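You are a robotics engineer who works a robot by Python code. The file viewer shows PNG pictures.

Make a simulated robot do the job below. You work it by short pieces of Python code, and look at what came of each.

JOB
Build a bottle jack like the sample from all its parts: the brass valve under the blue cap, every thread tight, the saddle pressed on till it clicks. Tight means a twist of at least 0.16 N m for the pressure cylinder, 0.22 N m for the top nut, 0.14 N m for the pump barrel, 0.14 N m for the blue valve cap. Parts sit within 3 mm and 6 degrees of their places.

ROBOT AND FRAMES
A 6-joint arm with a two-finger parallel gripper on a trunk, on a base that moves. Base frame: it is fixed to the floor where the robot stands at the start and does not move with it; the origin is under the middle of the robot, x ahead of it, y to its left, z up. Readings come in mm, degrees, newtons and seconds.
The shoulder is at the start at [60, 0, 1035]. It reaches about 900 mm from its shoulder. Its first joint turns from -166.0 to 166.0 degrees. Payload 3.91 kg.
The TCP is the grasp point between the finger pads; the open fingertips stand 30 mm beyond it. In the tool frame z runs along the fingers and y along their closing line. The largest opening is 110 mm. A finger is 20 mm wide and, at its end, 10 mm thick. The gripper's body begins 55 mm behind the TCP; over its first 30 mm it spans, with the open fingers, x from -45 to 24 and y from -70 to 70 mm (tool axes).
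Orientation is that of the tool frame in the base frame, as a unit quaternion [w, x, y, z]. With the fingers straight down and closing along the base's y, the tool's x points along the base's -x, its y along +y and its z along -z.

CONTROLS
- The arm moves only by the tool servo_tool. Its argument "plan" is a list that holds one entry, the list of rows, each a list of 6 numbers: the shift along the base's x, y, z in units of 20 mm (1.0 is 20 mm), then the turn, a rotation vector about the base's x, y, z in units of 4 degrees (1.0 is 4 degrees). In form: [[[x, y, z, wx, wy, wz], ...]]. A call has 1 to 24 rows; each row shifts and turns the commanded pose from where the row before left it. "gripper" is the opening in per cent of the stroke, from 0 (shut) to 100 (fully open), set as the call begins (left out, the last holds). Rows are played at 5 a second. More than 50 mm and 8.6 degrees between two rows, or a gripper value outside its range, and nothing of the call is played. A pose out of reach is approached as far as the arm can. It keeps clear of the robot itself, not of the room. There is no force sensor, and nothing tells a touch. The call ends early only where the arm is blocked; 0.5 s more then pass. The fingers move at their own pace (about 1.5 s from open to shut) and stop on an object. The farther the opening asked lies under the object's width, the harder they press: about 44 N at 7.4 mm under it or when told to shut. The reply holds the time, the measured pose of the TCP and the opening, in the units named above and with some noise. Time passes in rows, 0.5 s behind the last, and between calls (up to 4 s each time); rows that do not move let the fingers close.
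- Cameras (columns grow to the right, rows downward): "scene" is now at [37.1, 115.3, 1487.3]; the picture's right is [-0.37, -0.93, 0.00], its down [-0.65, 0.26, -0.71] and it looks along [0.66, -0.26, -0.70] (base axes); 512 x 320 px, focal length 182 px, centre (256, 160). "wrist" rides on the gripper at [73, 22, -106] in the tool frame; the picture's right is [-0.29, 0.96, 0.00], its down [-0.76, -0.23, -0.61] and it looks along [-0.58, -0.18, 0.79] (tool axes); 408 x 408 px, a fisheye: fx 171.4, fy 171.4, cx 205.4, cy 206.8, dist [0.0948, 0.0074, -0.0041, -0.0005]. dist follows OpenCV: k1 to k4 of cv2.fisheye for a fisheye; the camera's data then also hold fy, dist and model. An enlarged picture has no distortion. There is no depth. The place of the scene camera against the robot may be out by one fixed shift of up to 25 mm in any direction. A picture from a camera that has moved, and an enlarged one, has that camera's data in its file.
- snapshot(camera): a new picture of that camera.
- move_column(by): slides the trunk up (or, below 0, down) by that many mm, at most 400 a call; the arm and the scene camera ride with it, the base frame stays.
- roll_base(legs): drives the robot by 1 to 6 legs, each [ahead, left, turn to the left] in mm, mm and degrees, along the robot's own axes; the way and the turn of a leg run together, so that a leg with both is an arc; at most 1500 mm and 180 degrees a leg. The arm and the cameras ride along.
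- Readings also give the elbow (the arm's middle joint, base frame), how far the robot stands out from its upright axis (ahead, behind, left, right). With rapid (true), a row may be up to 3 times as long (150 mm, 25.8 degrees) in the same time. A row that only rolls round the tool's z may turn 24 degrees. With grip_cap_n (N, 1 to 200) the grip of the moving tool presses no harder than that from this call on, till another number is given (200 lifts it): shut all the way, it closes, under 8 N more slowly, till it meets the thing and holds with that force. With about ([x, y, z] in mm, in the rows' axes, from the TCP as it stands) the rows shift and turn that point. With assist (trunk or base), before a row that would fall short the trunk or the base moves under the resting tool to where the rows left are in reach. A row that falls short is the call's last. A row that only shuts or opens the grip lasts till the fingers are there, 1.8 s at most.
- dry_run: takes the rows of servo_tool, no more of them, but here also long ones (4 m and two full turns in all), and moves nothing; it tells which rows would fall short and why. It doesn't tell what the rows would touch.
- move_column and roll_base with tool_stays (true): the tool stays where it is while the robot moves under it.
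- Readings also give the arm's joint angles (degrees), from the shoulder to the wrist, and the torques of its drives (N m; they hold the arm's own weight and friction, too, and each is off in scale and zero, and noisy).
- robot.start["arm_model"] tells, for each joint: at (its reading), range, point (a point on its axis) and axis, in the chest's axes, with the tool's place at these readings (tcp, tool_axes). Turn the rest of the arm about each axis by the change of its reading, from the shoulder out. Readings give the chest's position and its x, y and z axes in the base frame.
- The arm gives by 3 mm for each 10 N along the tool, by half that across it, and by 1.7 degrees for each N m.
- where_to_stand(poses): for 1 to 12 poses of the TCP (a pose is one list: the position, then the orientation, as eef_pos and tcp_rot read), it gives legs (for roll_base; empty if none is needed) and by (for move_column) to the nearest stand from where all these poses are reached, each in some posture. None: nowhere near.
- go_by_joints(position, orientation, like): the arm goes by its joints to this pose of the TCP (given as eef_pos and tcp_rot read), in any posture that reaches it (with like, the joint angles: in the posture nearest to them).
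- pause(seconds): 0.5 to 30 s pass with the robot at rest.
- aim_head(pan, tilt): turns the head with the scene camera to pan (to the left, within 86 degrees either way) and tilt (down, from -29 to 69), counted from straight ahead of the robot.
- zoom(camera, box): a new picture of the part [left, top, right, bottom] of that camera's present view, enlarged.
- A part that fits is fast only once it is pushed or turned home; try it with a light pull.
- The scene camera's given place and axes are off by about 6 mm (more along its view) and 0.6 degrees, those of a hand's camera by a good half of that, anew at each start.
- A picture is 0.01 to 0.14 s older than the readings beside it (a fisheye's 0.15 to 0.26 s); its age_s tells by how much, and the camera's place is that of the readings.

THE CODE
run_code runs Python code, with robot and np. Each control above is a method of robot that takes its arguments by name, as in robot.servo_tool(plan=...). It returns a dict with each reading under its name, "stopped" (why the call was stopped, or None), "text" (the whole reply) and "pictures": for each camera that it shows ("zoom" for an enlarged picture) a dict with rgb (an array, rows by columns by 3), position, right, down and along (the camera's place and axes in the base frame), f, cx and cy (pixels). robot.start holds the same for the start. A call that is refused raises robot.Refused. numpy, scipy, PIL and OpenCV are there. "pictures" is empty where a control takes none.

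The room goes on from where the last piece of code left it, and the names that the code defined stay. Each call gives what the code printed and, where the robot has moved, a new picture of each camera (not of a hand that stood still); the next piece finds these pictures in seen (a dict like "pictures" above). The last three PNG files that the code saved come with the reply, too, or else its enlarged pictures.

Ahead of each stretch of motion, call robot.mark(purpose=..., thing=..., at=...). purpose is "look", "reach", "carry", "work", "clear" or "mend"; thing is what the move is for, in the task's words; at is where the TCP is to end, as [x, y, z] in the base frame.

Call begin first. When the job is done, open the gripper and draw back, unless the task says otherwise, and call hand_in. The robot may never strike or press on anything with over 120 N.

Request:
begin()

```text
The code runs in /workdir/runs/start0.
t: 0.0
eef_pos: [411.2, -135.1, 1147.0]
tcp_rot: [0.0, 0.0, 1.0, 0.0]
gripper_width: 110.0
joint angles: [21.0, 11.1, 0.0, 81.6, 0.0, 87.3, -21.0]
joint torques: [1.59, -8.47, 0.08, -7.95, 0.1, 0.06, 0.02]
elbow: [102.9, -16.0, 1396.7]
trunk travel left (down, up): [-475.0, 115.0]
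robot x, y, heading: [1.4, 1.5, -0.3]
stands out: [460.0, 296.0, 296.0, 296.0]
chest position: [0.8, 1.3, 1034.2]
chest axes: [[1.0, 0.0, -0.0003], [0.0, 1.0, -0.0002], [0.0003, 0.0002, 1.0]]
head pan, tilt: [-21.4, 44.5]
at 0 s; pictures: scene, wrist
```

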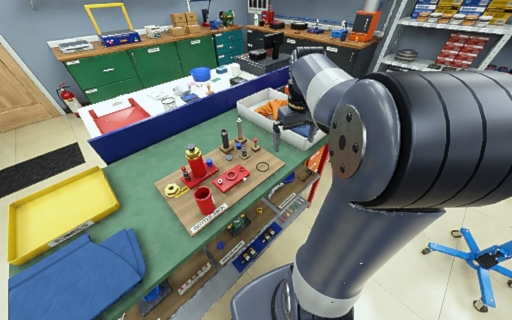

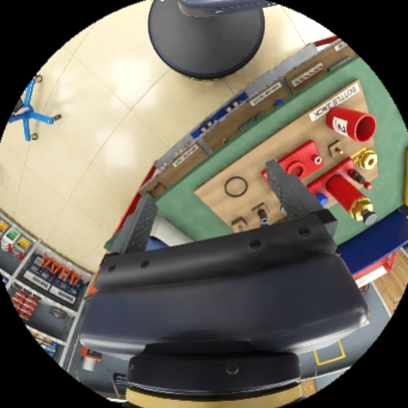

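```python
import json
print({k:v for k,v in robot.start.items() if k not in('pictures','text')})
for k,v in robot.start['pictures'].items():
    print(k,{a:(b if a!='rgb' else b.shape) for a,b in v.items()})
from PIL import Image
def save(p,name,scale=1):
    im=Image.fromarray(p['rgb'] if isinstance(p,dict) else p)
    if scale!=1: im=im.resize((int(im.width*scale),int(im.height*scale)),Image.LANCZOS)
    im.save(name)
z=robot.zoom(camera='scene',box=[145,110,295,240])
print(z['text'])
p=z['pictures']['zoom'];print({a:(b if a!='rgb' else b.shape) for a,b in p.items()})
save(p,'z1.png',2)
```

```text
{'stopped': None, 't': 0.0, 'eef_pos': [411.2, -135.1, 1147.0], 'tcp_rot': [0.0, 0.0, 1.0, 0.0], 'gripper_width': 110.0, 'joint angles': [21.0, 11.1, 0.0, 81.6, 0.0, 87.3, -21.0], 'joint torques': [1.59, -8.47, 0.08, -7.95, 0.1, 0.06, 0.02], 'elbow': [102.9, -16.0, 1396.7], 'trunk travel left (down, up)': [-475.0, 115.0], 'robot x, y, heading': [1.4, 1.5, -0.3], 'stands out': [460.0, 296.0, 296.0, 296.0], 'chest position': [0.8, 1.3, 1034.2], 'chest axes': [[1.0, 0.0, -0.0003], [0.0, 1.0, -0.0002], [0.0003, 0.0002, 1.0]], 'head pan, tilt': [-21.4, 44.5], 'arm_model': {'at': [21.02, 11.15, 0.0, 81.59, 0.0, 87.26, -21.02], 'range': [[-164.0, 164.0], [-84.0, 118.0], [0.0, 0.0], [2.0, 152.0], [-164.0, 164.0], [-115.0, 115.0], [-172.0, 172.0]], 'point': [[59.7, -0.2, -165.4], [59.6, -0.2, 0.2], [79.3, -7.8, 107.3], [97.7, -15.0, 363.1], [196.7, -53.0, 328.0], [409.7, -134.8, 317.2], [409.7, -134.8, 247.2]], 'axis': [[0.0003, 0.0002, -1.0], [0.3588, 0.9334, 0.0003], [0.0, 0.0, 0.0], [0.3588, 0.9334, 0.0003], [0.9324, -0.3583, -0.0476], [0.3588, 0.9334, 0.0003], [0.0003, 0.0002, -1.0]], 'slides': [False, False, False, False, False, False, False], 'tcp': [409.7, -134.8, 112.2], 'tool_axes':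 [[-1.0, 0.0, -0.0003], [0.0, 1.0, 0.0002], [0.0003, 0.0002, -1.0]]}}
scene {'position': array([  37.1,  115.3, 1487.3]), 'right': array([-3.652e-01, -9.309e-01,  3.000e-04]), 'down': array([-0.6529,  0.2559, -0.7129]), 'along': array([ 0.6636, -0.2606, -0.7013]), 'f': 182.3, 'cx': 256.0, 'cy': 160.0, 'age_s': 0.024, 'rgb': (320, 512, 3)}
wrist {'position': array([ 337. , -110.9, 1252.3]), 'right': array([ 2.889e-01,  9.574e-01, -3.000e-04]), 'down': array([ 0.7599, -0.2291,  0.6083]), 'along': array([ 0.5823, -0.176 , -0.7937]), 'f': 171.4, 'cx': 205.4, 'cy': 206.8, 'fy': 171.4, 'dist': array([ 0.0948,  0.0074, -0.0041, -0.0005]), 'model': 'fisheye', 'age_s': 0.158, 'rgb': (408, 408, 3)}
2.46 times; it has an f, cx and cy of its own
{'position': array([  37.1,  115.3, 1487.3]), 'right': array([-3.652e-01, -9.309e-01,  3.000e-04]), 'down': array([-0.6529,  0.2559, -0.7129]), 'along': array([ 0.6636, -0.2606, -0.7013]), 'f': 448.9, 'cx': 344.6, 'cy': 123.1, 'age_s': 0.024, 'rgb': (320, 512, 3)}
at 0 s; pictures: z1.png
```

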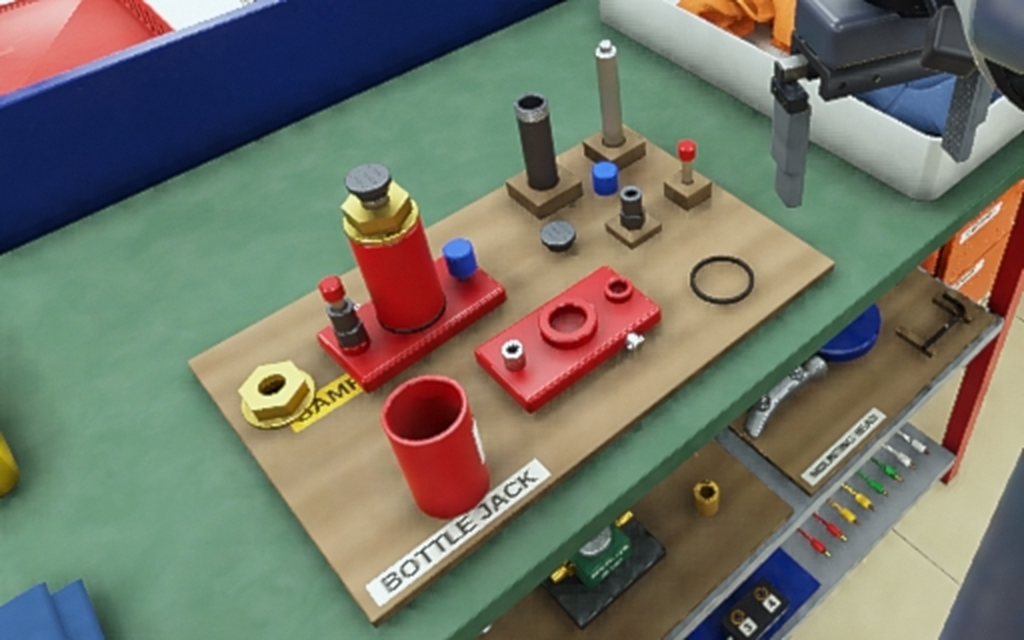

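```python
def Z(cam,box,name,scale=2):
    z=robot.zoom(camera=cam,box=box); p=z['pictures']['zoom']; save(p,name,scale); print(z['text'], p['f'],p['cx'],p['cy']); return p
zs1=Z('scene',[210,110,290,165],'a.png')
zs2=Z('scene',[155,140,235,200],'b.png')
zs3=Z('scene',[185,155,265,215],'c.png')
```

```text
5.82 times; it has an f, cx and cy of its own 1060.9 290.9 290.9
5.33 times; it has an f, cx and cy of its own 972.5 581.3 106.7
5.33 times; it has an f, cx and cy of its own 972.5 421.3 26.7
at 0 s; pictures: a.png, b.png, c.png
```

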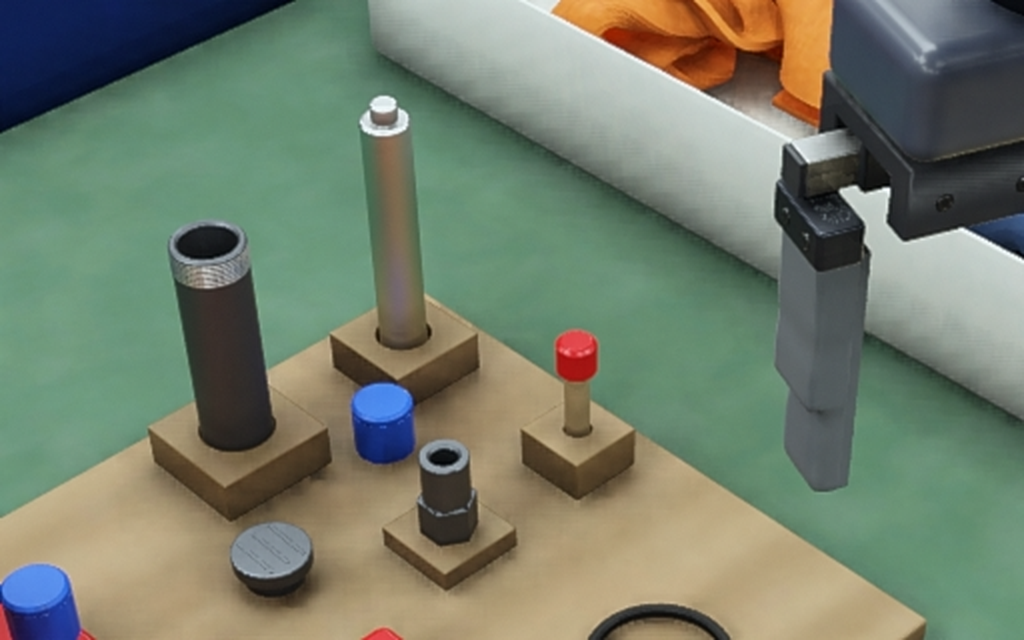

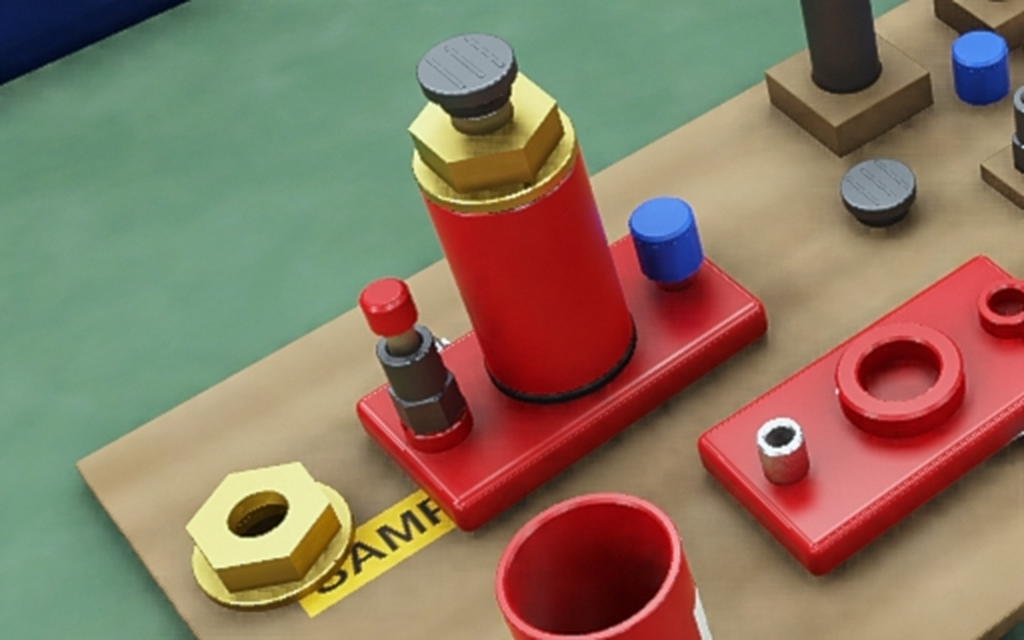

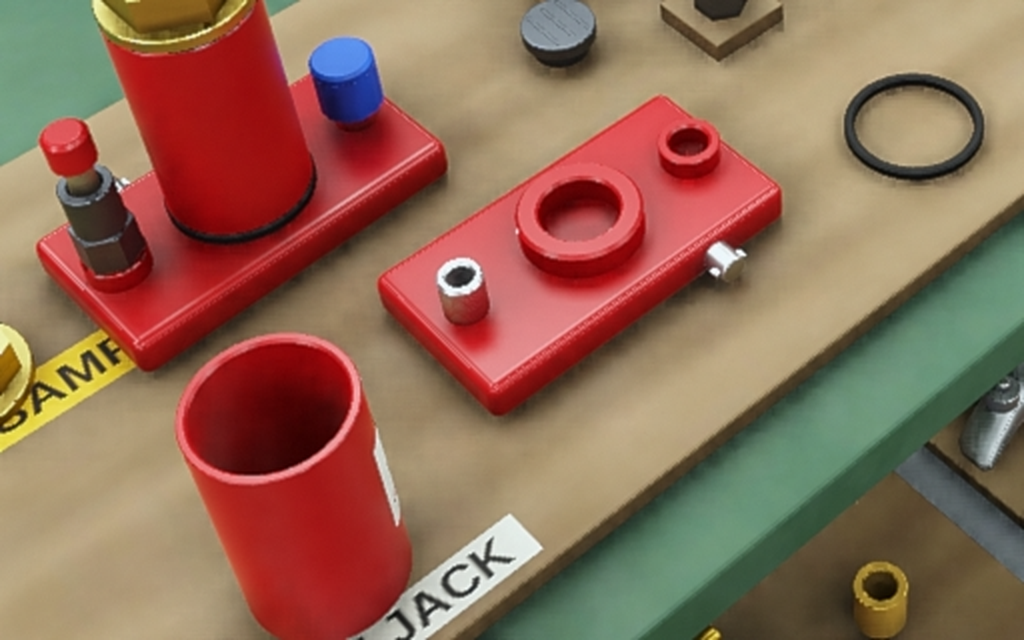

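```python
zw1=Z('wrist',[200,80,400,250],'a.png',2.5)
zw2=Z('wrist',[290,100,390,200],'b.png',2.5)
zw3=Z('wrist',[210,160,290,240],'c.png',2.5)
```

```text
0.94 times; it has an f, cx and cy of its own 161.7 61.0 346.7
1.94 times; it has an f, cx and cy of its own 332.8 -174.6 379.4
4.69 times; it has an f, cx and cy of its own 804.3 -21.7 239.1
at 0 s; pictures: a.png, b.png, c.png
```

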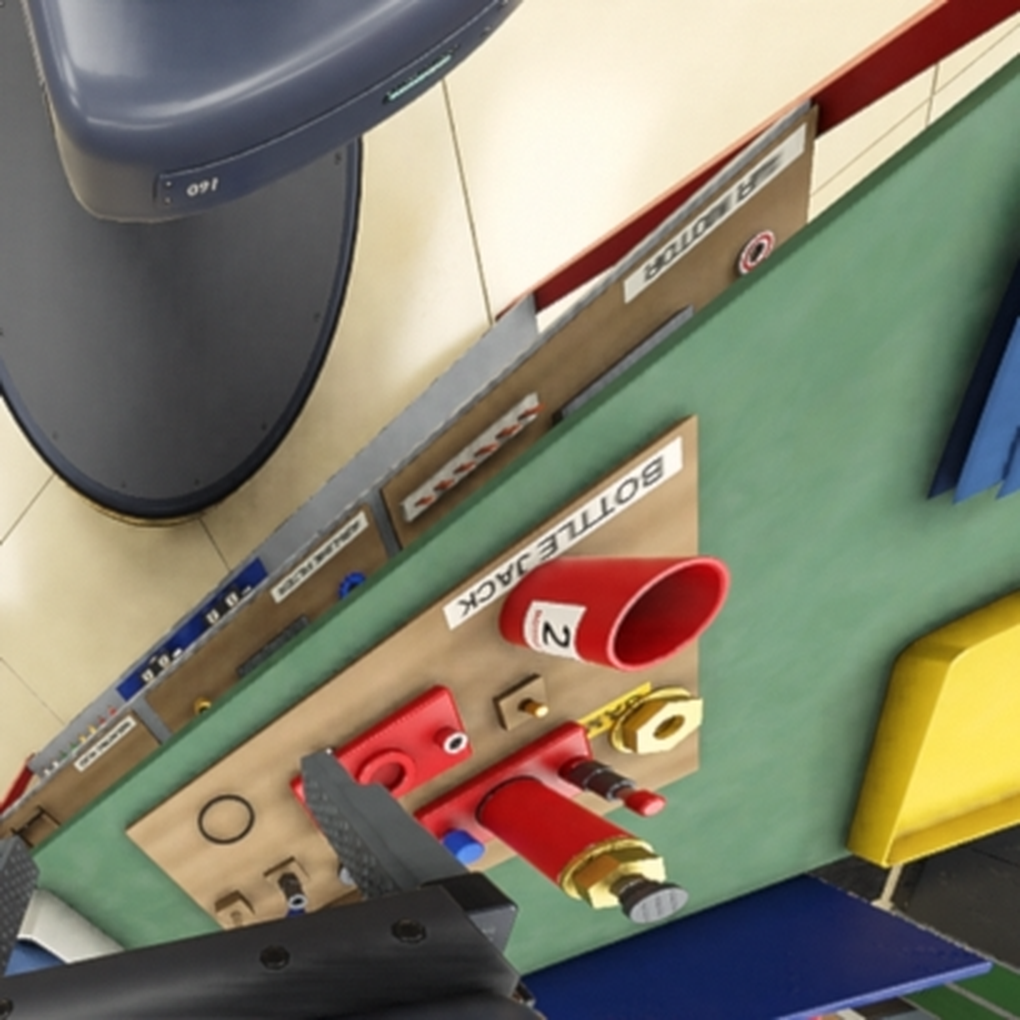

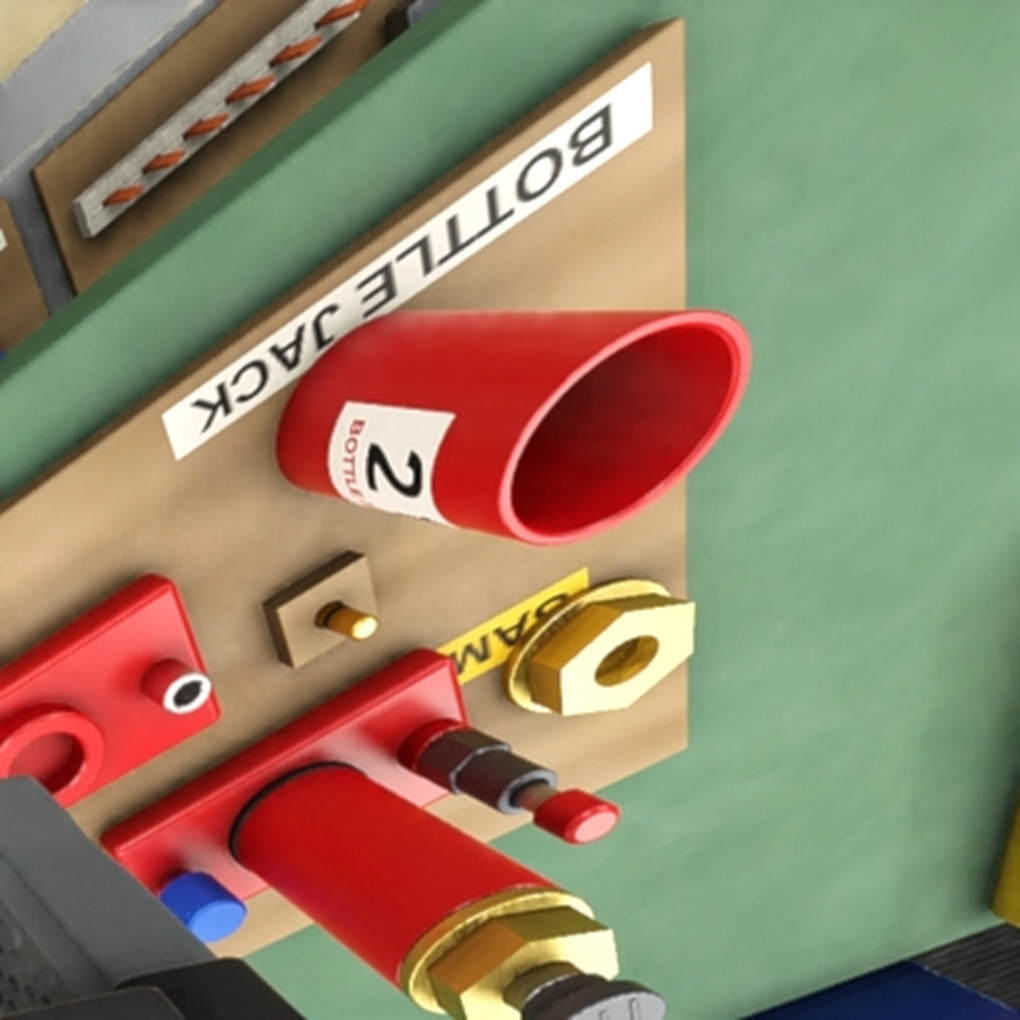

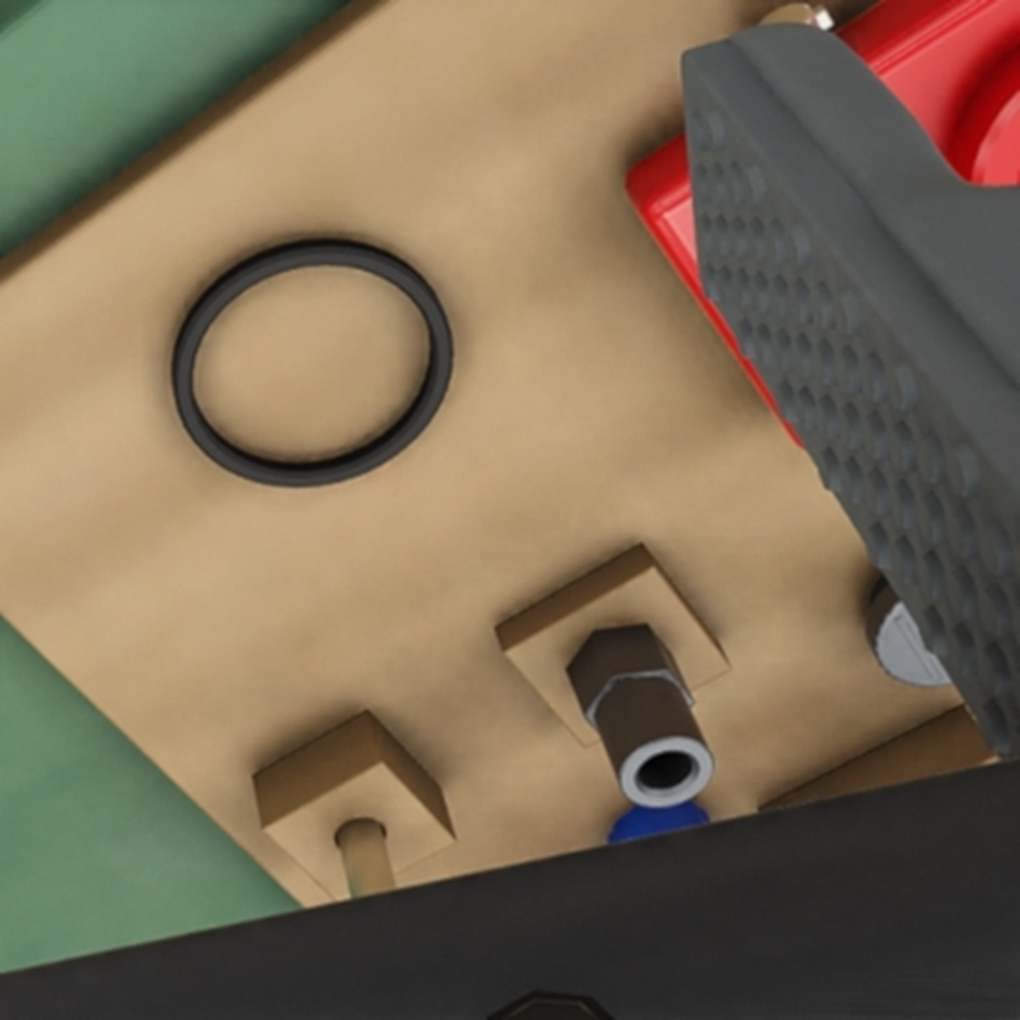

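```python
import cv2
from scipy.spatial.transform import Rotation as Rot
from scipy.optimize import least_squares
np.set_printoptions(precision=2,suppress=True,linewidth=160)
def ray(p,u,v,s=1):
    u=u/s;v=v/s
    if p.get('model')=='fisheye':
        K=np.array([[p['f'],0,p['cx']],[0,p['fy'],p['cy']],[0,0,1.]])
        xd=(u-p['cx'])/p['f'];yd=(v-p['cy'])/p['fy'];td=np.hypot(xd,yd);t=td;k=p['dist']
        for i in range(20):
            t=td/(1+k[0]*t**2+k[1]*t**4+k[2]*t**6+k[3]*t**8)
        d=np.array([xd/td*np.sin(t),yd/td*np.sin(t),np.cos(t)])
    else:
        d=np.array([(u-p['cx'])/p['f'],(v-p['cy'])/p['f'],1.])
    D=d[0]*np.array(p['right'])+d[1]*np.array(p['down'])+d[2]*np.array(p['along'])
    return np.array(p['position'],float),D/np.linalg.norm(D)
def proj(p,X,s=1):
    X=np.asarray(X,float)-np.array(p['position'])
    x=X@np.array(p['right']);y=X@np.array(p['down']);z=X@np.array(p['along'])
    if p.get('model')=='fisheye':
        r=np.hypot(x,y);t=np.arctan2(r,z);k=p['dist'];td=t*(1+k[0]*t**2+k[1]*t**4+k[2]*t**6+k[3]*t**8)
        return np.stack([p['cx']+p['f']*td*x/r,p['cy']+p['fy']*td*y/r],-1)*s
    return np.stack([p['cx']+p['f']*x/z,p['cy']+p['f']*y/z],-1)*s
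def tri(rays):
    A=np.zeros((3,3));b=np.zeros(3)
    for o,d in rays:
        M=np.eye(3)-np.outer(d,d);A+=M;b+=M@o
    X=np.linalg.solve(A,b)
    return X,[round(float(np.linalg.norm(np.cross(X-o,d))),1) for o,d in rays]
def onz(r,z):
    o,d=r;return o+d*(z-o[2])/d[2]
z0=p
for n,a,b in [('nearleft',ray(z0,375,622,2),ray(zw2,683,18,2.5)),('farleft',ray(z0,189,361,2),ray(zw2,688,748,2.5)),('nearright',ray(z0,833,265,2),ray(zw1,126,828,2.5)),
 ('stud',ray(zs3,460,274,2),ray(zw2,186,693,2.5)),('ring',ray(zs3,914,125,2),ray(zw3,313,362,2.5)),('barreltop',ray(zs1,444,456,2),ray(zw3,667,771,2.5)),
 ('nut top',ray(zs2,257,513,2),ray(zw2,628,661,2.5)),('sleeve top',ray(zs3,270,409,2),ray(zw2,625,427,2.5)),('s plunger',ray(zs2,385,296,2),ray(zw2,594,823,2.5)),('s saddle',ray(zs2,467,66,2),ray(zw1,657,904,2.5))]:
    print(n,*tri([a,b]))
print(zw2['position'],zw2['right'],zw2['along'])
```

```text
nearleft [359.98 224.4  882.27] [9.3, 9.3]
farleft [635.09 336.5  889.49] [5.0, 5.0]
nearright [ 520.98 -202.84  914.81] [11.4, 11.4]
stud [513.05  82.72 934.23] [6.6, 6.6]
ring [ 536.52 -105.08  920.08] [9.4, 9.4]
barreltop [618.68 -55.43 966.72] [5.5, 5.5]
nut top [565.44 268.13 910.39] [5.3, 5.3]
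sleeve top [438.69 153.9  984.77] [6.4, 6.4]
s plunger [580.38 200.31 984.81] [4.3, 4.3]
s saddle [ 601.02  150.53 1057.28] [2.1, 2.1]
[ 337.  -110.9 1252.3] [ 0.29  0.96 -0.  ] [ 0.58 -0.18 -0.79]
at 0 s; pictures: none, as the robot has not moved
```

```python
zf1=Z('scene',[255,110,340,163],'a.png',2)
zf2=Z('wrist',[110,170,190,250],'b.png',2.5)
zf3=Z('wrist',[250,145,330,225],'c.png',2.5)
z=robot.snapshot(camera='wrist');print({k:v for k,v in z.items() if k not in ('pictures',)})
for i in range(3):
    z=robot.snapshot(camera='wrist');print(z.get('eef_pos'),z.get('tcp_rot'),z['pictures']['wrist']['position'],z['pictures']['wrist']['along'])
```

```text
6.03 times; it has an f, cx and cy of its own 1098.4 6.0 301.6
4.57 times; it has an f, cx and cy of its own 782.5 478.1 187.3
3.98 times; it has an f, cx and cy of its own 681.7 -181.1 308.2
{'stopped': None, 'text': 'taken', 'taken': ''}
None None [ 337.  -110.9 1252.3] [ 0.58 -0.18 -0.79]
None None [ 337.  -110.9 1252.3] [ 0.58 -0.18 -0.79]
None None [ 337.  -110.9 1252.3] [ 0.58 -0.18 -0.79]
at 0 s; pictures: a.png, b.png, c.png
```

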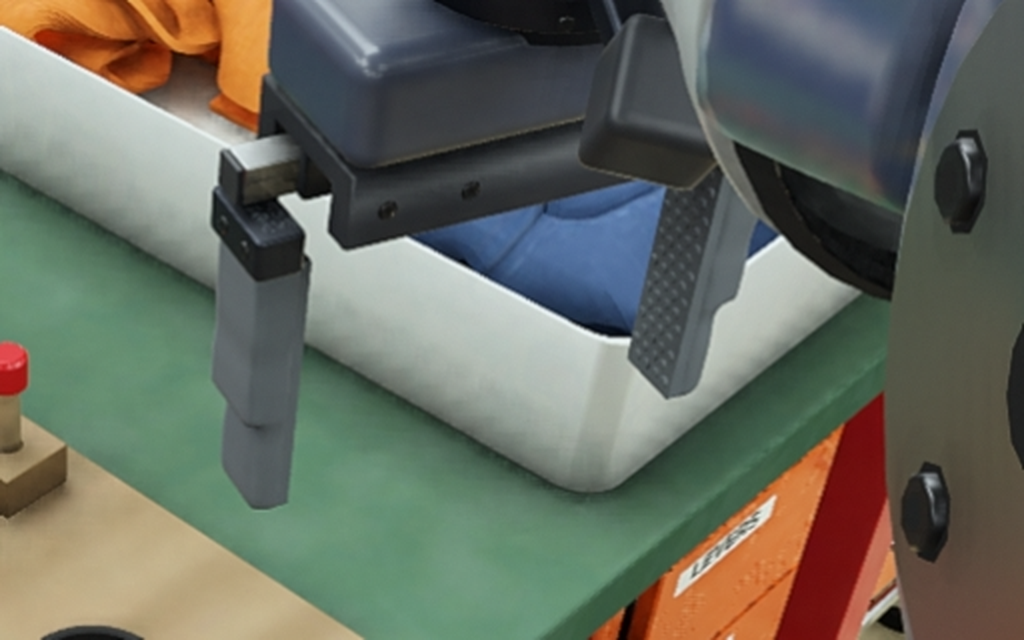

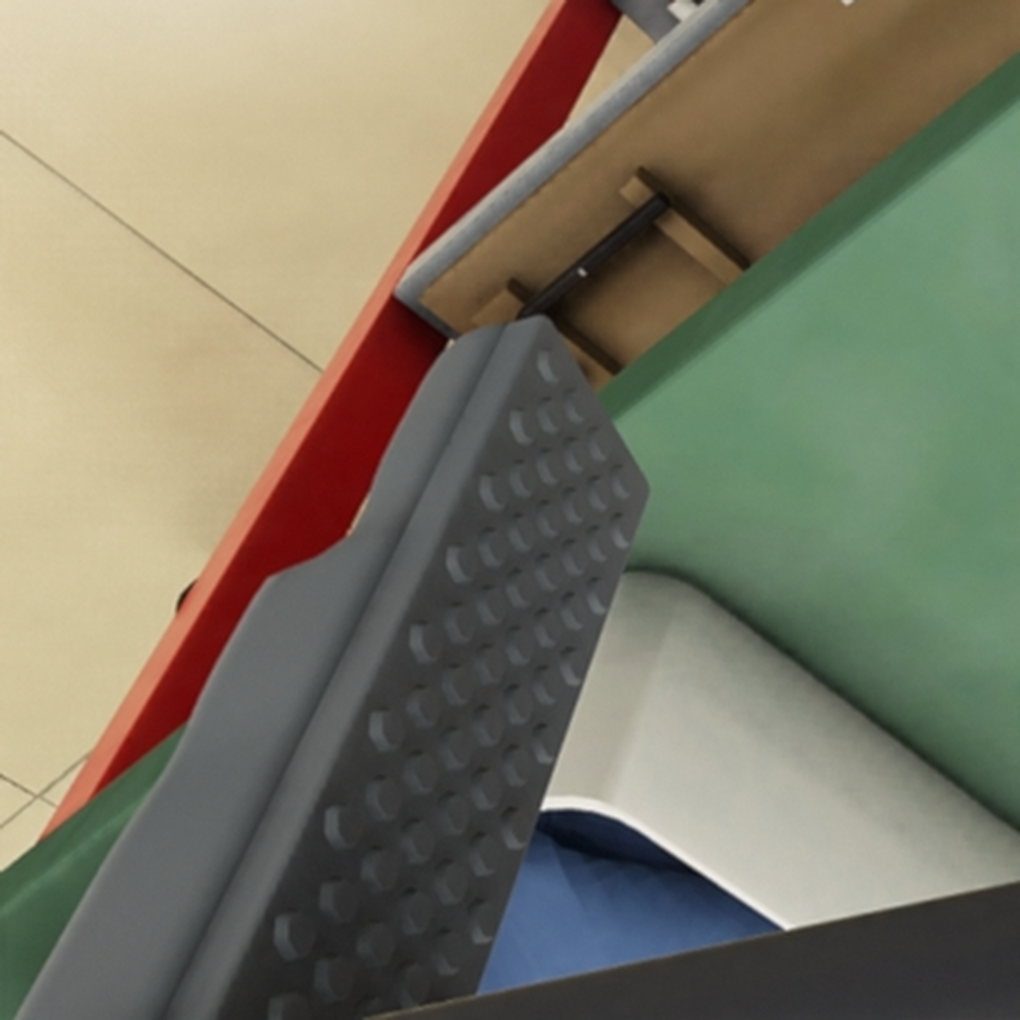

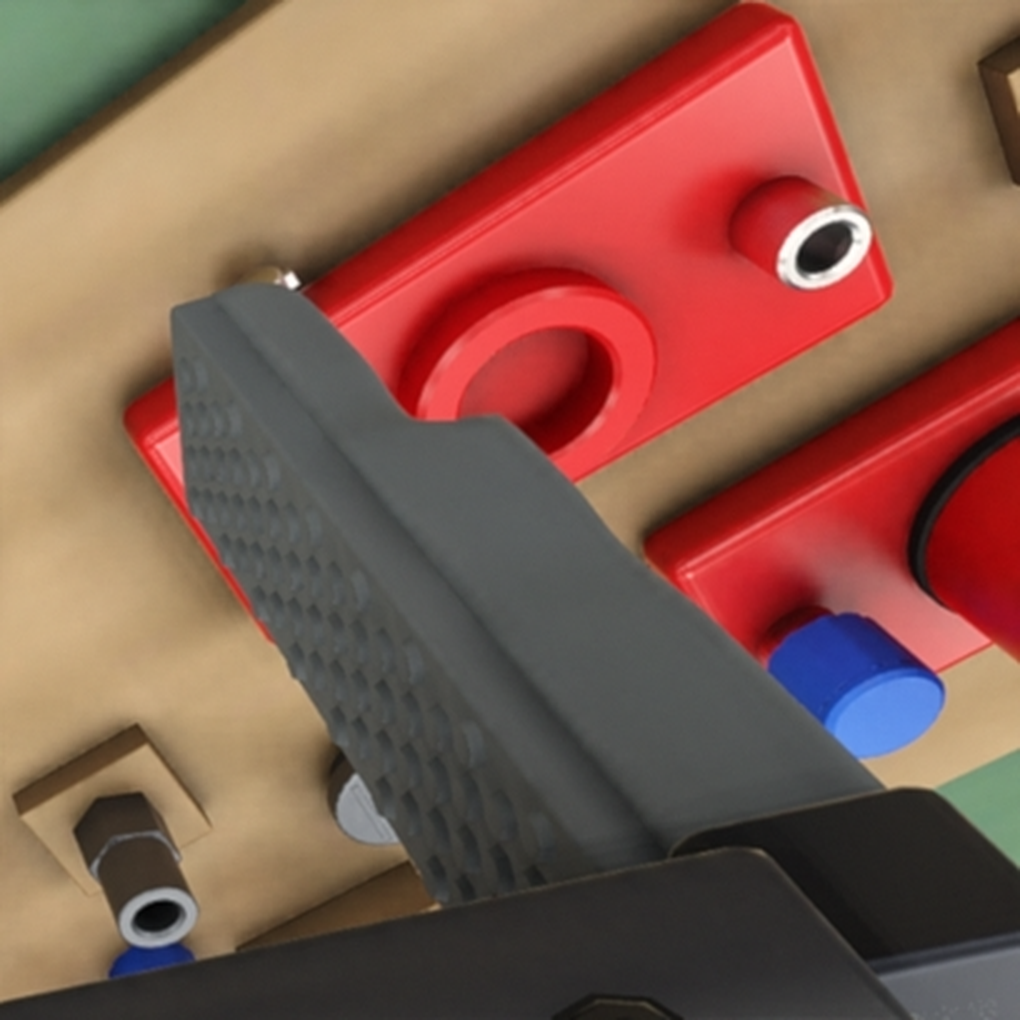

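```python
def Rq(q): return Rot.from_quat([q[1],q[2],q[3],q[0]]).as_matrix()
S0=robot.start
T0=np.array(S0['eef_pos']);R0=Rq(S0['tcp_rot'])
for y in(-55,55):
  for x in(10,-10):
    X=T0+R0@np.array([x,y,30])
    print(x,y,'scene',proj(zf1,X,2),'wrist',proj(zf2 if y<0 else zf3,X,2.5))
w=S0['pictures']['wrist']
print(R0.T@(w['position']-T0), R0.T@w['right'],R0.T@w['down'],R0.T@w['along'])
for n,r in [('-y,+x',ray(zf2,543,317,2.5)),('-y,-x',ray(zf2,649,488,2.5)),('+y,+x',ray(zf3,172,310,2.5)),('+y,-x',ray(zf3,188,505,2.5))]:
    print(n,R0.T@(onz(r,T0[2]-30)-T0))
```

```text
10 -55 scene [583.86 406.98] wrist [489.74 278.77]
-10 -55 scene [544.08 363.08] wrist [604.32 466.24]
10 55 scene [206.2  508.77] wrist [135.22 274.29]
-10 55 scene [173.27 460.26] wrist [155.08 484.09]
[  74.2   24.2 -105.3] [-0.29  0.96  0.  ] [-0.76 -0.23 -0.61] [-0.58 -0.18  0.79]
-y,+x [  5.44 -52.65  30.  ]
-y,-x [-13.31 -52.37  30.  ]
+y,+x [ 6.02 57.65 30.  ]
+y,-x [-12.98  57.64  30.  ]
at 0 s; pictures: none, as the robot has not moved
```

```python
def adj(p,dp,dr):
    q=dict(p);Rm=Rot.from_rotvec(np.radians(dr)).as_matrix()
    q['position']=np.array(p['position'])+dp
    for k in('right','down','along'): q[k]=Rm@np.array(p[k])
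    return q
obs={
'nearleft':[('s',z0,375,622,2),('w',zw2,683,18,2.5)],
'farleft':[('s',zs2,77,464,2),('w',zw2,688,748,2.5)],
'nearright':[('s',z0,833,264,2),('w',zw1,126,828,2.5)],
'stud':[('s',zs3,460,274,2),('w',zf3,824,247,2.5)],
'ring':[('s',zs3,914,125,2),('w',zw3,313,362,2.5)],
'barreltop':[('s',zs1,444,456,2),('w',zw3,667,771,2.5)],
'nut top':[('s',zs2,257,513,2),('w',zw2,628,661,2.5)],
'sleeve top':[('s',zs3,270,409,2),('w',zw2,621,428,2.5)],
's plunger':[('s',zs2,385,296,2),('w',zw2,594,823,2.5)],
's saddle':[('s',zs2,467,66,2),('w',zw1,657,904,2.5)],
's cap':[('s',zs3,342,59,2),('w',zf3,887,711,2.5)],
'boss':[('s',zs3,579,210,2),('w',zf3,535,390,2.5)],
'blk1':[('s',zs1,446,572,2),('w',zw3,644,567,2.5)],
'blk2':[('s',zs1,577,461,2),('w',zw3,376,759,2.5)],
'blk3':[('s',zs1,635,431,2),('w',zw3,264,828,2.5)],
'blk4':[('s',zs1,521,432,2),('w',zw3,456,840,2.5)],
}
known=[((9.4,-55,30),[('s',zf1,667,398,2),('w',zf2,543,317,2.5)]),((-9.4,-55,30),[('s',zf1,629,355,2),('w',zf2,649,488,2.5)]),
((9.4,55,30),[('s',zf1,288,504,2),('w',zf3,172,310,2.5)]),((-9.4,55,30),[('w',zf3,188,505,2.5)])]
names=list(obs)
Tt=np.array([410.5,-134.0,1146.6])
def res(v):
    cs={'s':(v[0:3],v[3:6]),'w':(v[6:9],v[9:12])};r=[]
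    r+=list(v[0:3]/15)+list(v[3:6]/0.5)+list(v[6:9]/3)+list(v[9:12]/0.3)
    def e(X,o):
        c,p,u,vv,s=o;return list((proj(adj(p,*cs[c]),X,s)-[u,vv])/s/p['f']/0.0015)
    for i,n in enumerate(names):
        for o in obs[n]: r+=e(v[12+3*i:15+3*i],o)
    for X,oo in known:
        for o in oo: r+=e(Tt+R0@np.array(X),o)
    zz=[v[14+3*i] for i in range(3)]
    r+=[(zz[0]-zz[1])/0.5,(zz[0]-zz[2])/0.5]
    return np.array(r)
v0=np.concatenate([np.zeros(12)]+[tri([ray(*o[1:]) for o in obs[n]])[0] for n in names])
sol=least_squares(res,v0,loss='soft_l1');v=sol.x
print(v[:12],np.sqrt(np.mean(sol.fun**2)))
for i,n in enumerate(names):print(n,v[12+3*i:15+3*i],sol.fun[12+4*i:16+4*i])
print(sol.fun[12+4*len(names):])
CS=(v[0:3].copy(),v[3:6].copy());CW=(v[6:9].copy(),v[9:12].copy())
```

```text
[ 12.01  15.67 -10.06   0.11  -0.23  -0.03  -3.77  -1.67  -0.23   0.14   0.2   -0.15] 0.4435448774909792
nearleft [363.48 235.7  878.33] [-0.42 -0.7  -0.15 -0.23]
farleft [646.63 353.49 878.33] [-0.19 -0.49 -0.09 -0.24]
nearright [ 546.54 -207.08  878.36] [0.2  1.01 0.08 0.35]
stud [525.91  96.81 916.77] [0.34 0.58 0.14 0.25]
ring [ 563.61 -101.38  884.11] [-0.16 -0.17 -0.08 -0.09]
barreltop [659.1  -48.38 928.38] [-0.17 -0.44 -0.08 -0.22]
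nut top [574.89 283.39 899.91] [0.15 0.32 0.06 0.15]
sleeve top [445.23 168.02 974.48] [0.51 0.93 0.16 0.28]
s plunger [593.19 216.54 972.75] [-0.08 -0.24 -0.03 -0.11]
s saddle [ 617.39  167.08 1044.71] [0.03 0.16 0.01 0.06]
s cap [638.76 115.97 932.84] [-0.01 -0.03 -0.   -0.01]
boss [546.27  46.18 909.32] [0.4  0.66 0.17 0.29]
blk1 [636.69 -39.86 886.78] [0.11 0.2  0.05 0.11]
blk2 [ 664.84 -107.57  899.68] [0.38 0.96 0.17 0.41]
blk3 [ 676.48 -137.1   901.38] [-0.43 -1.3  -0.19 -0.48]
blk4 [696.29 -93.48 899.07] [-0.36 -1.41 -0.16 -0.5 ]
[ 0.3  -0.09  0.27 -0.44 -0.32  0.31 -0.46  0.24 -0.3  -0.65 -0.13  0.35  0.14 -0.35 -0.01 -0.06]
at 0 s; pictures: none, as the robot has not moved
```

```python
def cal(p):
    return adj(p,*(CS if p['rgb'].shape[0]==320 else CW))
za=Z('scene',[100,130,356,320],'a.png',2)
zb=Z('wrist',[70,10,370,250],'b.png',2.5)
U=np.array([0.924,0.382,0]);V=np.array([-0.382,0.924,0])
P={}
for n,pic,u,vv,z in [('ram',zs1,403,335,899),('cyl',zs1,238,425,899),('cap',zs1,383,402,901),('plunger',zs1,578,429,900),('saddle',zs1,272,552,895),('pumpboss',zs3,689,141,907),('valve',zw2,330,616,889)]:
    X=onz(ray(cal(pic),u,vv,2.5 if pic is zw2 else 2),z);P[n]=X;print(n,X,X@U,X@V)
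```

```text
1.68 times; it has an f, cx and cy of its own 307.1 303.2 50.5
0.55 times; it has an f, cx and cy of its own 95.1 203.8 203.8
ram [774.8  -67.37 899.  ] 690.1768923233791 -358.2181834016407
cyl [741.75  16.47 899.  ] 691.6638492035593 -268.1327368512459
cap [731.32 -44.43 901.  ] 658.7636435888277 -320.4191066584437
plunger [ 685.29 -115.52  900.  ] 589.0824624180534 -368.5173565854957
saddle [665.3   23.27 895.  ] 623.6303680598019 -232.64205063901528
pumpboss [568.5   -5.18 907.  ] 523.3144917461252 -221.95198669733807
valve [523.39 167.05 889.  ] 547.4248901431419 -45.582845645002486
at 0 s; pictures: a.png, b.png
```

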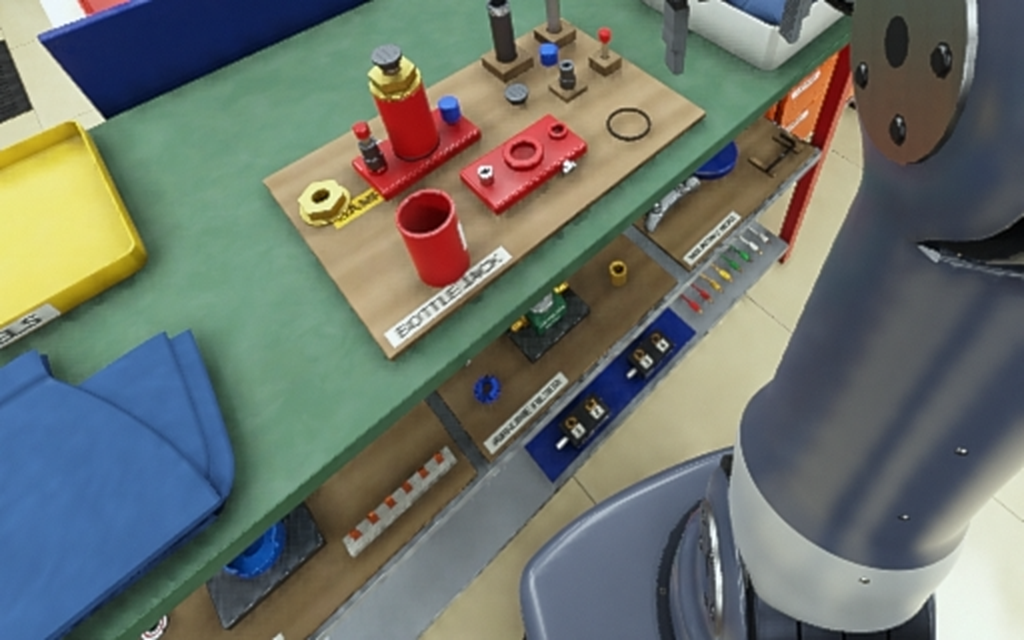

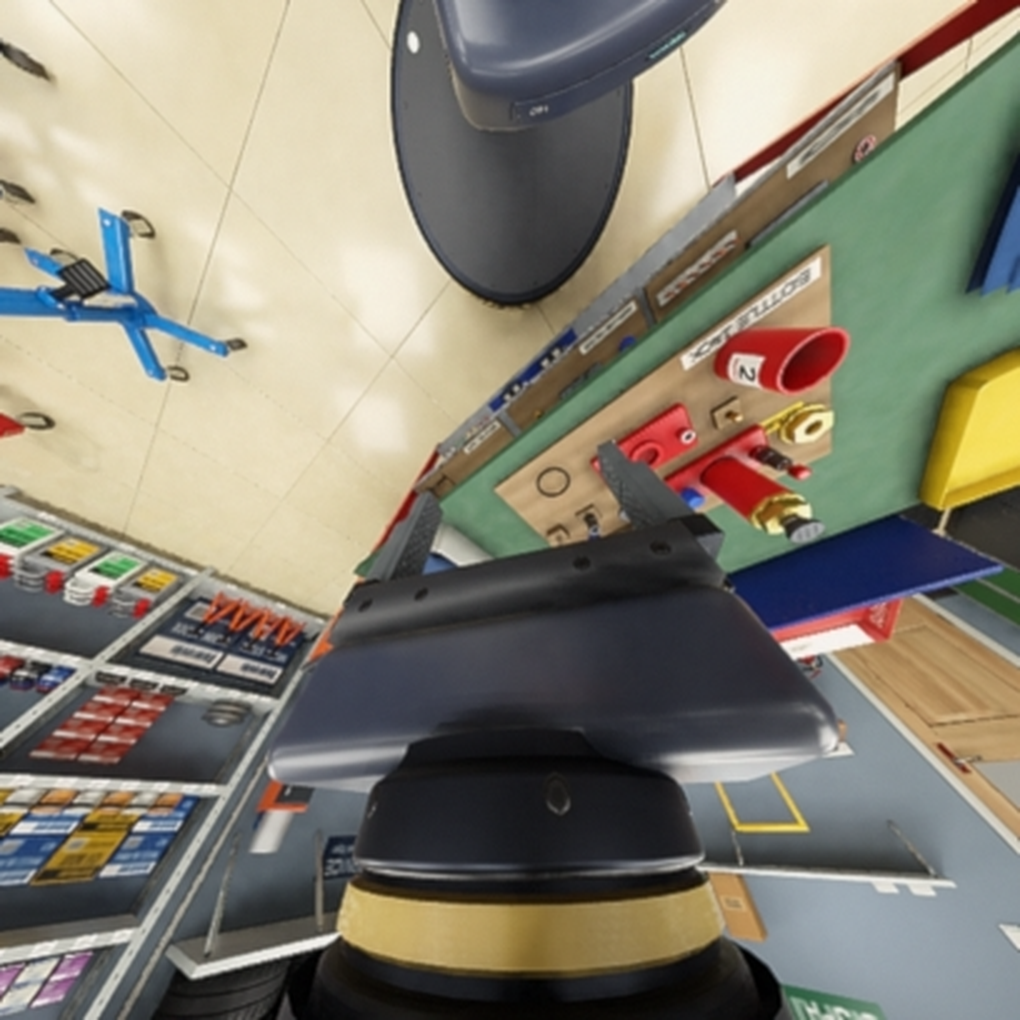

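```python
def edge(pa,a1,a2,sa,pb,b1,b2,sb):
    ra=[ray(cal(pa),*a,sa) for a in(a1,a2)];rb=[ray(cal(pb),*b,sb) for b in(b1,b2)]
    for z in range(100,900,20):
        ua=[onz(r,z)@U for r in ra];ub=[onz(r,z)@U for r in rb]
        if abs(np.mean(ua)-np.mean(ub))<5: print(z,np.round(ua),np.round(ub))
print('low shelf');edge(za,(400,635),(785,250),2,zb,(725,182),(445,440),2.5)
print('mid shelf');edge(za,(320,630),(820,160),2,zb,(700,222),(455,462),2.5)
print('top',[onz(ray(cal(za),*a,2),873)@U for a in[(70,632),(430,375),(700,170)]])
def qtool(yaw):
    # fingers down; yaw 0 = start orientation; yaw ccw from above
    q=(Rot.from_euler('z',yaw,degrees=True)*Rot.from_quat([0,1,0,0])).as_quat();return [float(q[3]),float(q[0]),float(q[1]),float(q[2])]
poses=[[775,-67,1070]+qtool(22),[742,16,1060]+qtool(22),[731,-44,915]+qtool(22),[575,283,915]+qtool(22),[445,168,980]+qtool(22),[546,46,1170]+qtool(22),[564,-101,910]+qtool(22),[523,167,920]+qtool(22)]
print(robot.where_to_stand(poses=poses))
```

```text
low shelf
140 [412. 391.] [399. 398.]
160 [408. 386.] [397. 395.]
180 [403. 382.] [394. 393.]
200 [398. 378.] [392. 390.]
mid shelf
360 [442. 425.] [401. 459.]
380 [436. 419.] [398. 455.]
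400 [429. 414.] [395. 450.]
420 [423. 408.] [392. 446.]
top [np.float64(411.57974687677313), np.float64(387.4211823791654), np.float64(369.9741796562579)]
{'stopped': None, 'text': 'legs: [[150.0, -150.0, 0.0]]\nby: 100.0', 'legs': [[150.0, -150.0, 0.0]], 'by': 100.0, 'pictures': {}}
at 0 s; pictures: scene, wrist
```

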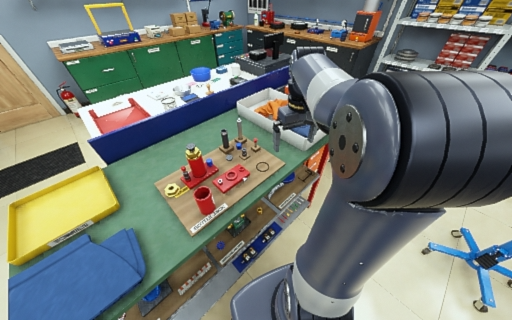

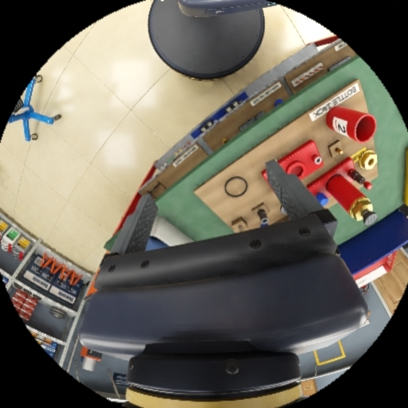

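```python
from PIL import ImageDraw
from scipy.ndimage import map_coordinates, gaussian_filter
print(seen['wrist']['position'],seen['scene']['position'])
def zoom_at(cam,X,half,base=None):
    b=base or robot.snapshot(camera=cam)['pictures'][cam]
    c=cal(b);uv=proj(c,X);d=np.linalg.norm(np.array(X)-c['position'])
    h=max(half/d*b['f'],26.7 if cam=='scene' else 20)
    W,H=b['rgb'].shape[1],b['rgb'].shape[0]
    hx=h*(1.6 if cam=='scene' else 1)
    box=[max(0,uv[0]-hx),max(0,uv[1]-h),min(W,uv[0]+hx),min(H,uv[1]+h)]
    return robot.zoom(camera=cam,box=[float(round(x,1)) for x in box])['pictures']['zoom']
def circ(c,r,a=None,n=(0,0,1)):
    a=np.linspace(0,2*np.pi,73) if a is None else np.asarray(a)
    n=np.array(n,float);n/=np.linalg.norm(n);e1=np.array([1.,0,0])-n*n[0];e1/=np.linalg.norm(e1);e2=np.cross(n,e1)
    return np.array(c)+r*(np.outer(np.cos(a),e1)+np.outer(np.sin(a),e2))
def draw(p,name,curves=(),pts=(),s=2.5,crop=None):
    im=Image.fromarray(p['rgb']);im=im.resize((int(im.width*s),int(im.height*s)),Image.BICUBIC);d=ImageDraw.Draw(im)
    for C in curves:
        uv=proj(p,C,s)
        for q in uv: d.ellipse([q[0]-1,q[1]-1,q[0]+1,q[1]+1],fill=(0,255,0))
    for q in pts:
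        q=np.array(q)*s;d.ellipse([q[0]-1,q[1]-1,q[0]+1,q[1]+1],fill=(255,0,255))
    if crop: im=im.crop(crop)
    im.save(name)
def edges(p,C,w=4,thr=6,sign=0):
    # C: 3D polyline. returns pixel edge points (continuous coords, pixel centre = i+.5), idx
    uv=proj(p,C);t=np.gradient(uv,axis=0);t/=np.linalg.norm(t,axis=1)[:,None]+1e-9;nr=np.stack([-t[:,1],t[:,0]],1)
    img=gaussian_filter(p['rgb'].astype(float),(0.7,0.7,0));ss=np.arange(-w-1,w+1.01,0.25);out=[];idx=[]
    H,W=img.shape[:2]
    for i in range(len(uv)):
        q=uv[i]+ss[:,None]*nr[i]-0.5
        if q.min()<0 or q[:,0].max()>W-1 or q[:,1].max()>H-1: continue
        pr=np.stack([map_coordinates(img[:,:,k],[q[:,1],q[:,0]],order=1) for k in range(3)],1)
        g3=(pr[4:]-pr[:-4]);g=np.linalg.norm(g3,axis=1)
        if sign: g=g*(np.sign(g3.sum(1))==sign)
        sm=ss[2:-2];j=np.argmax(g)
        if g[j]<thr or j<2 or j>len(g)-3: continue
        lo=max(0,j-4);hi=min(len(g),j+5);ww=np.clip(g[lo:hi]-0.6*g[j],0,None)
        out.append(uv[i]+nr[i]*np.sum(sm[lo:hi]*ww)/ww.sum());idx.append(i)
    return np.array(out).reshape(-1,2),np.array(idx,int)
def rays(p,uv):
    return np.array([ray(p,*q)[1] for q in uv])
def fitc(p,c,r,arc=(0,360),fix='z',w=4,thr=6,it=3,n=90):
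    # horizontal circle in one picture; z or r is held
    c=np.array(c,float);a=np.radians(np.linspace(arc[0],arc[1],n))
    for k in range(it):
        e,_=edges(p,circ(c,r,a),w if k==0 else max(2,w/2),thr);D=rays(p,e);o=p['position']
        def f(v):
            z,rr=(c[2],v[2]) if fix=='z' else ((v[2],r) if fix=='r' else (c[2],r))
            X=o+D*((z-o[2])/D[:,2])[:,None];return np.hypot(X[:,0]-v[0],X[:,1]-v[1])-rr
        s=least_squares(f,[c[0],c[1],r if fix=='z' else c[2]],loss='cauchy',f_scale=0.2)
        c[:2]=s.x[:2]
        if fix=='z': r=s.x[2]
        elif fix=='r': c[2]=s.x[2]
    return c,r,e,float(np.median(np.abs(s.fun)))
A={}
b=robot.snapshot(camera='scene')['pictures']['scene']
for n,X in dict(sampletop=[617,167,1015],samplelow=[617,167,920],base=[546,46,900],sleeve=[445,168,930],nut=[575,283,890],ring=[580,-100,880],cyl=[742,16,930],ram=[775,-67,940],small=[680,-50,900]).items():
    A[n]=zoom_at('scene',X,30,b)
save(A['sampletop'],'a.png',2.5);save(A['samplelow'],'b.png',2.5);save(A['base'],'c.png',2.5)
```

```text
[ 337.  -110.9 1252.3] [  37.1  115.3 1487.3]
at 0 s; pictures: a.png, b.png, c.png
```

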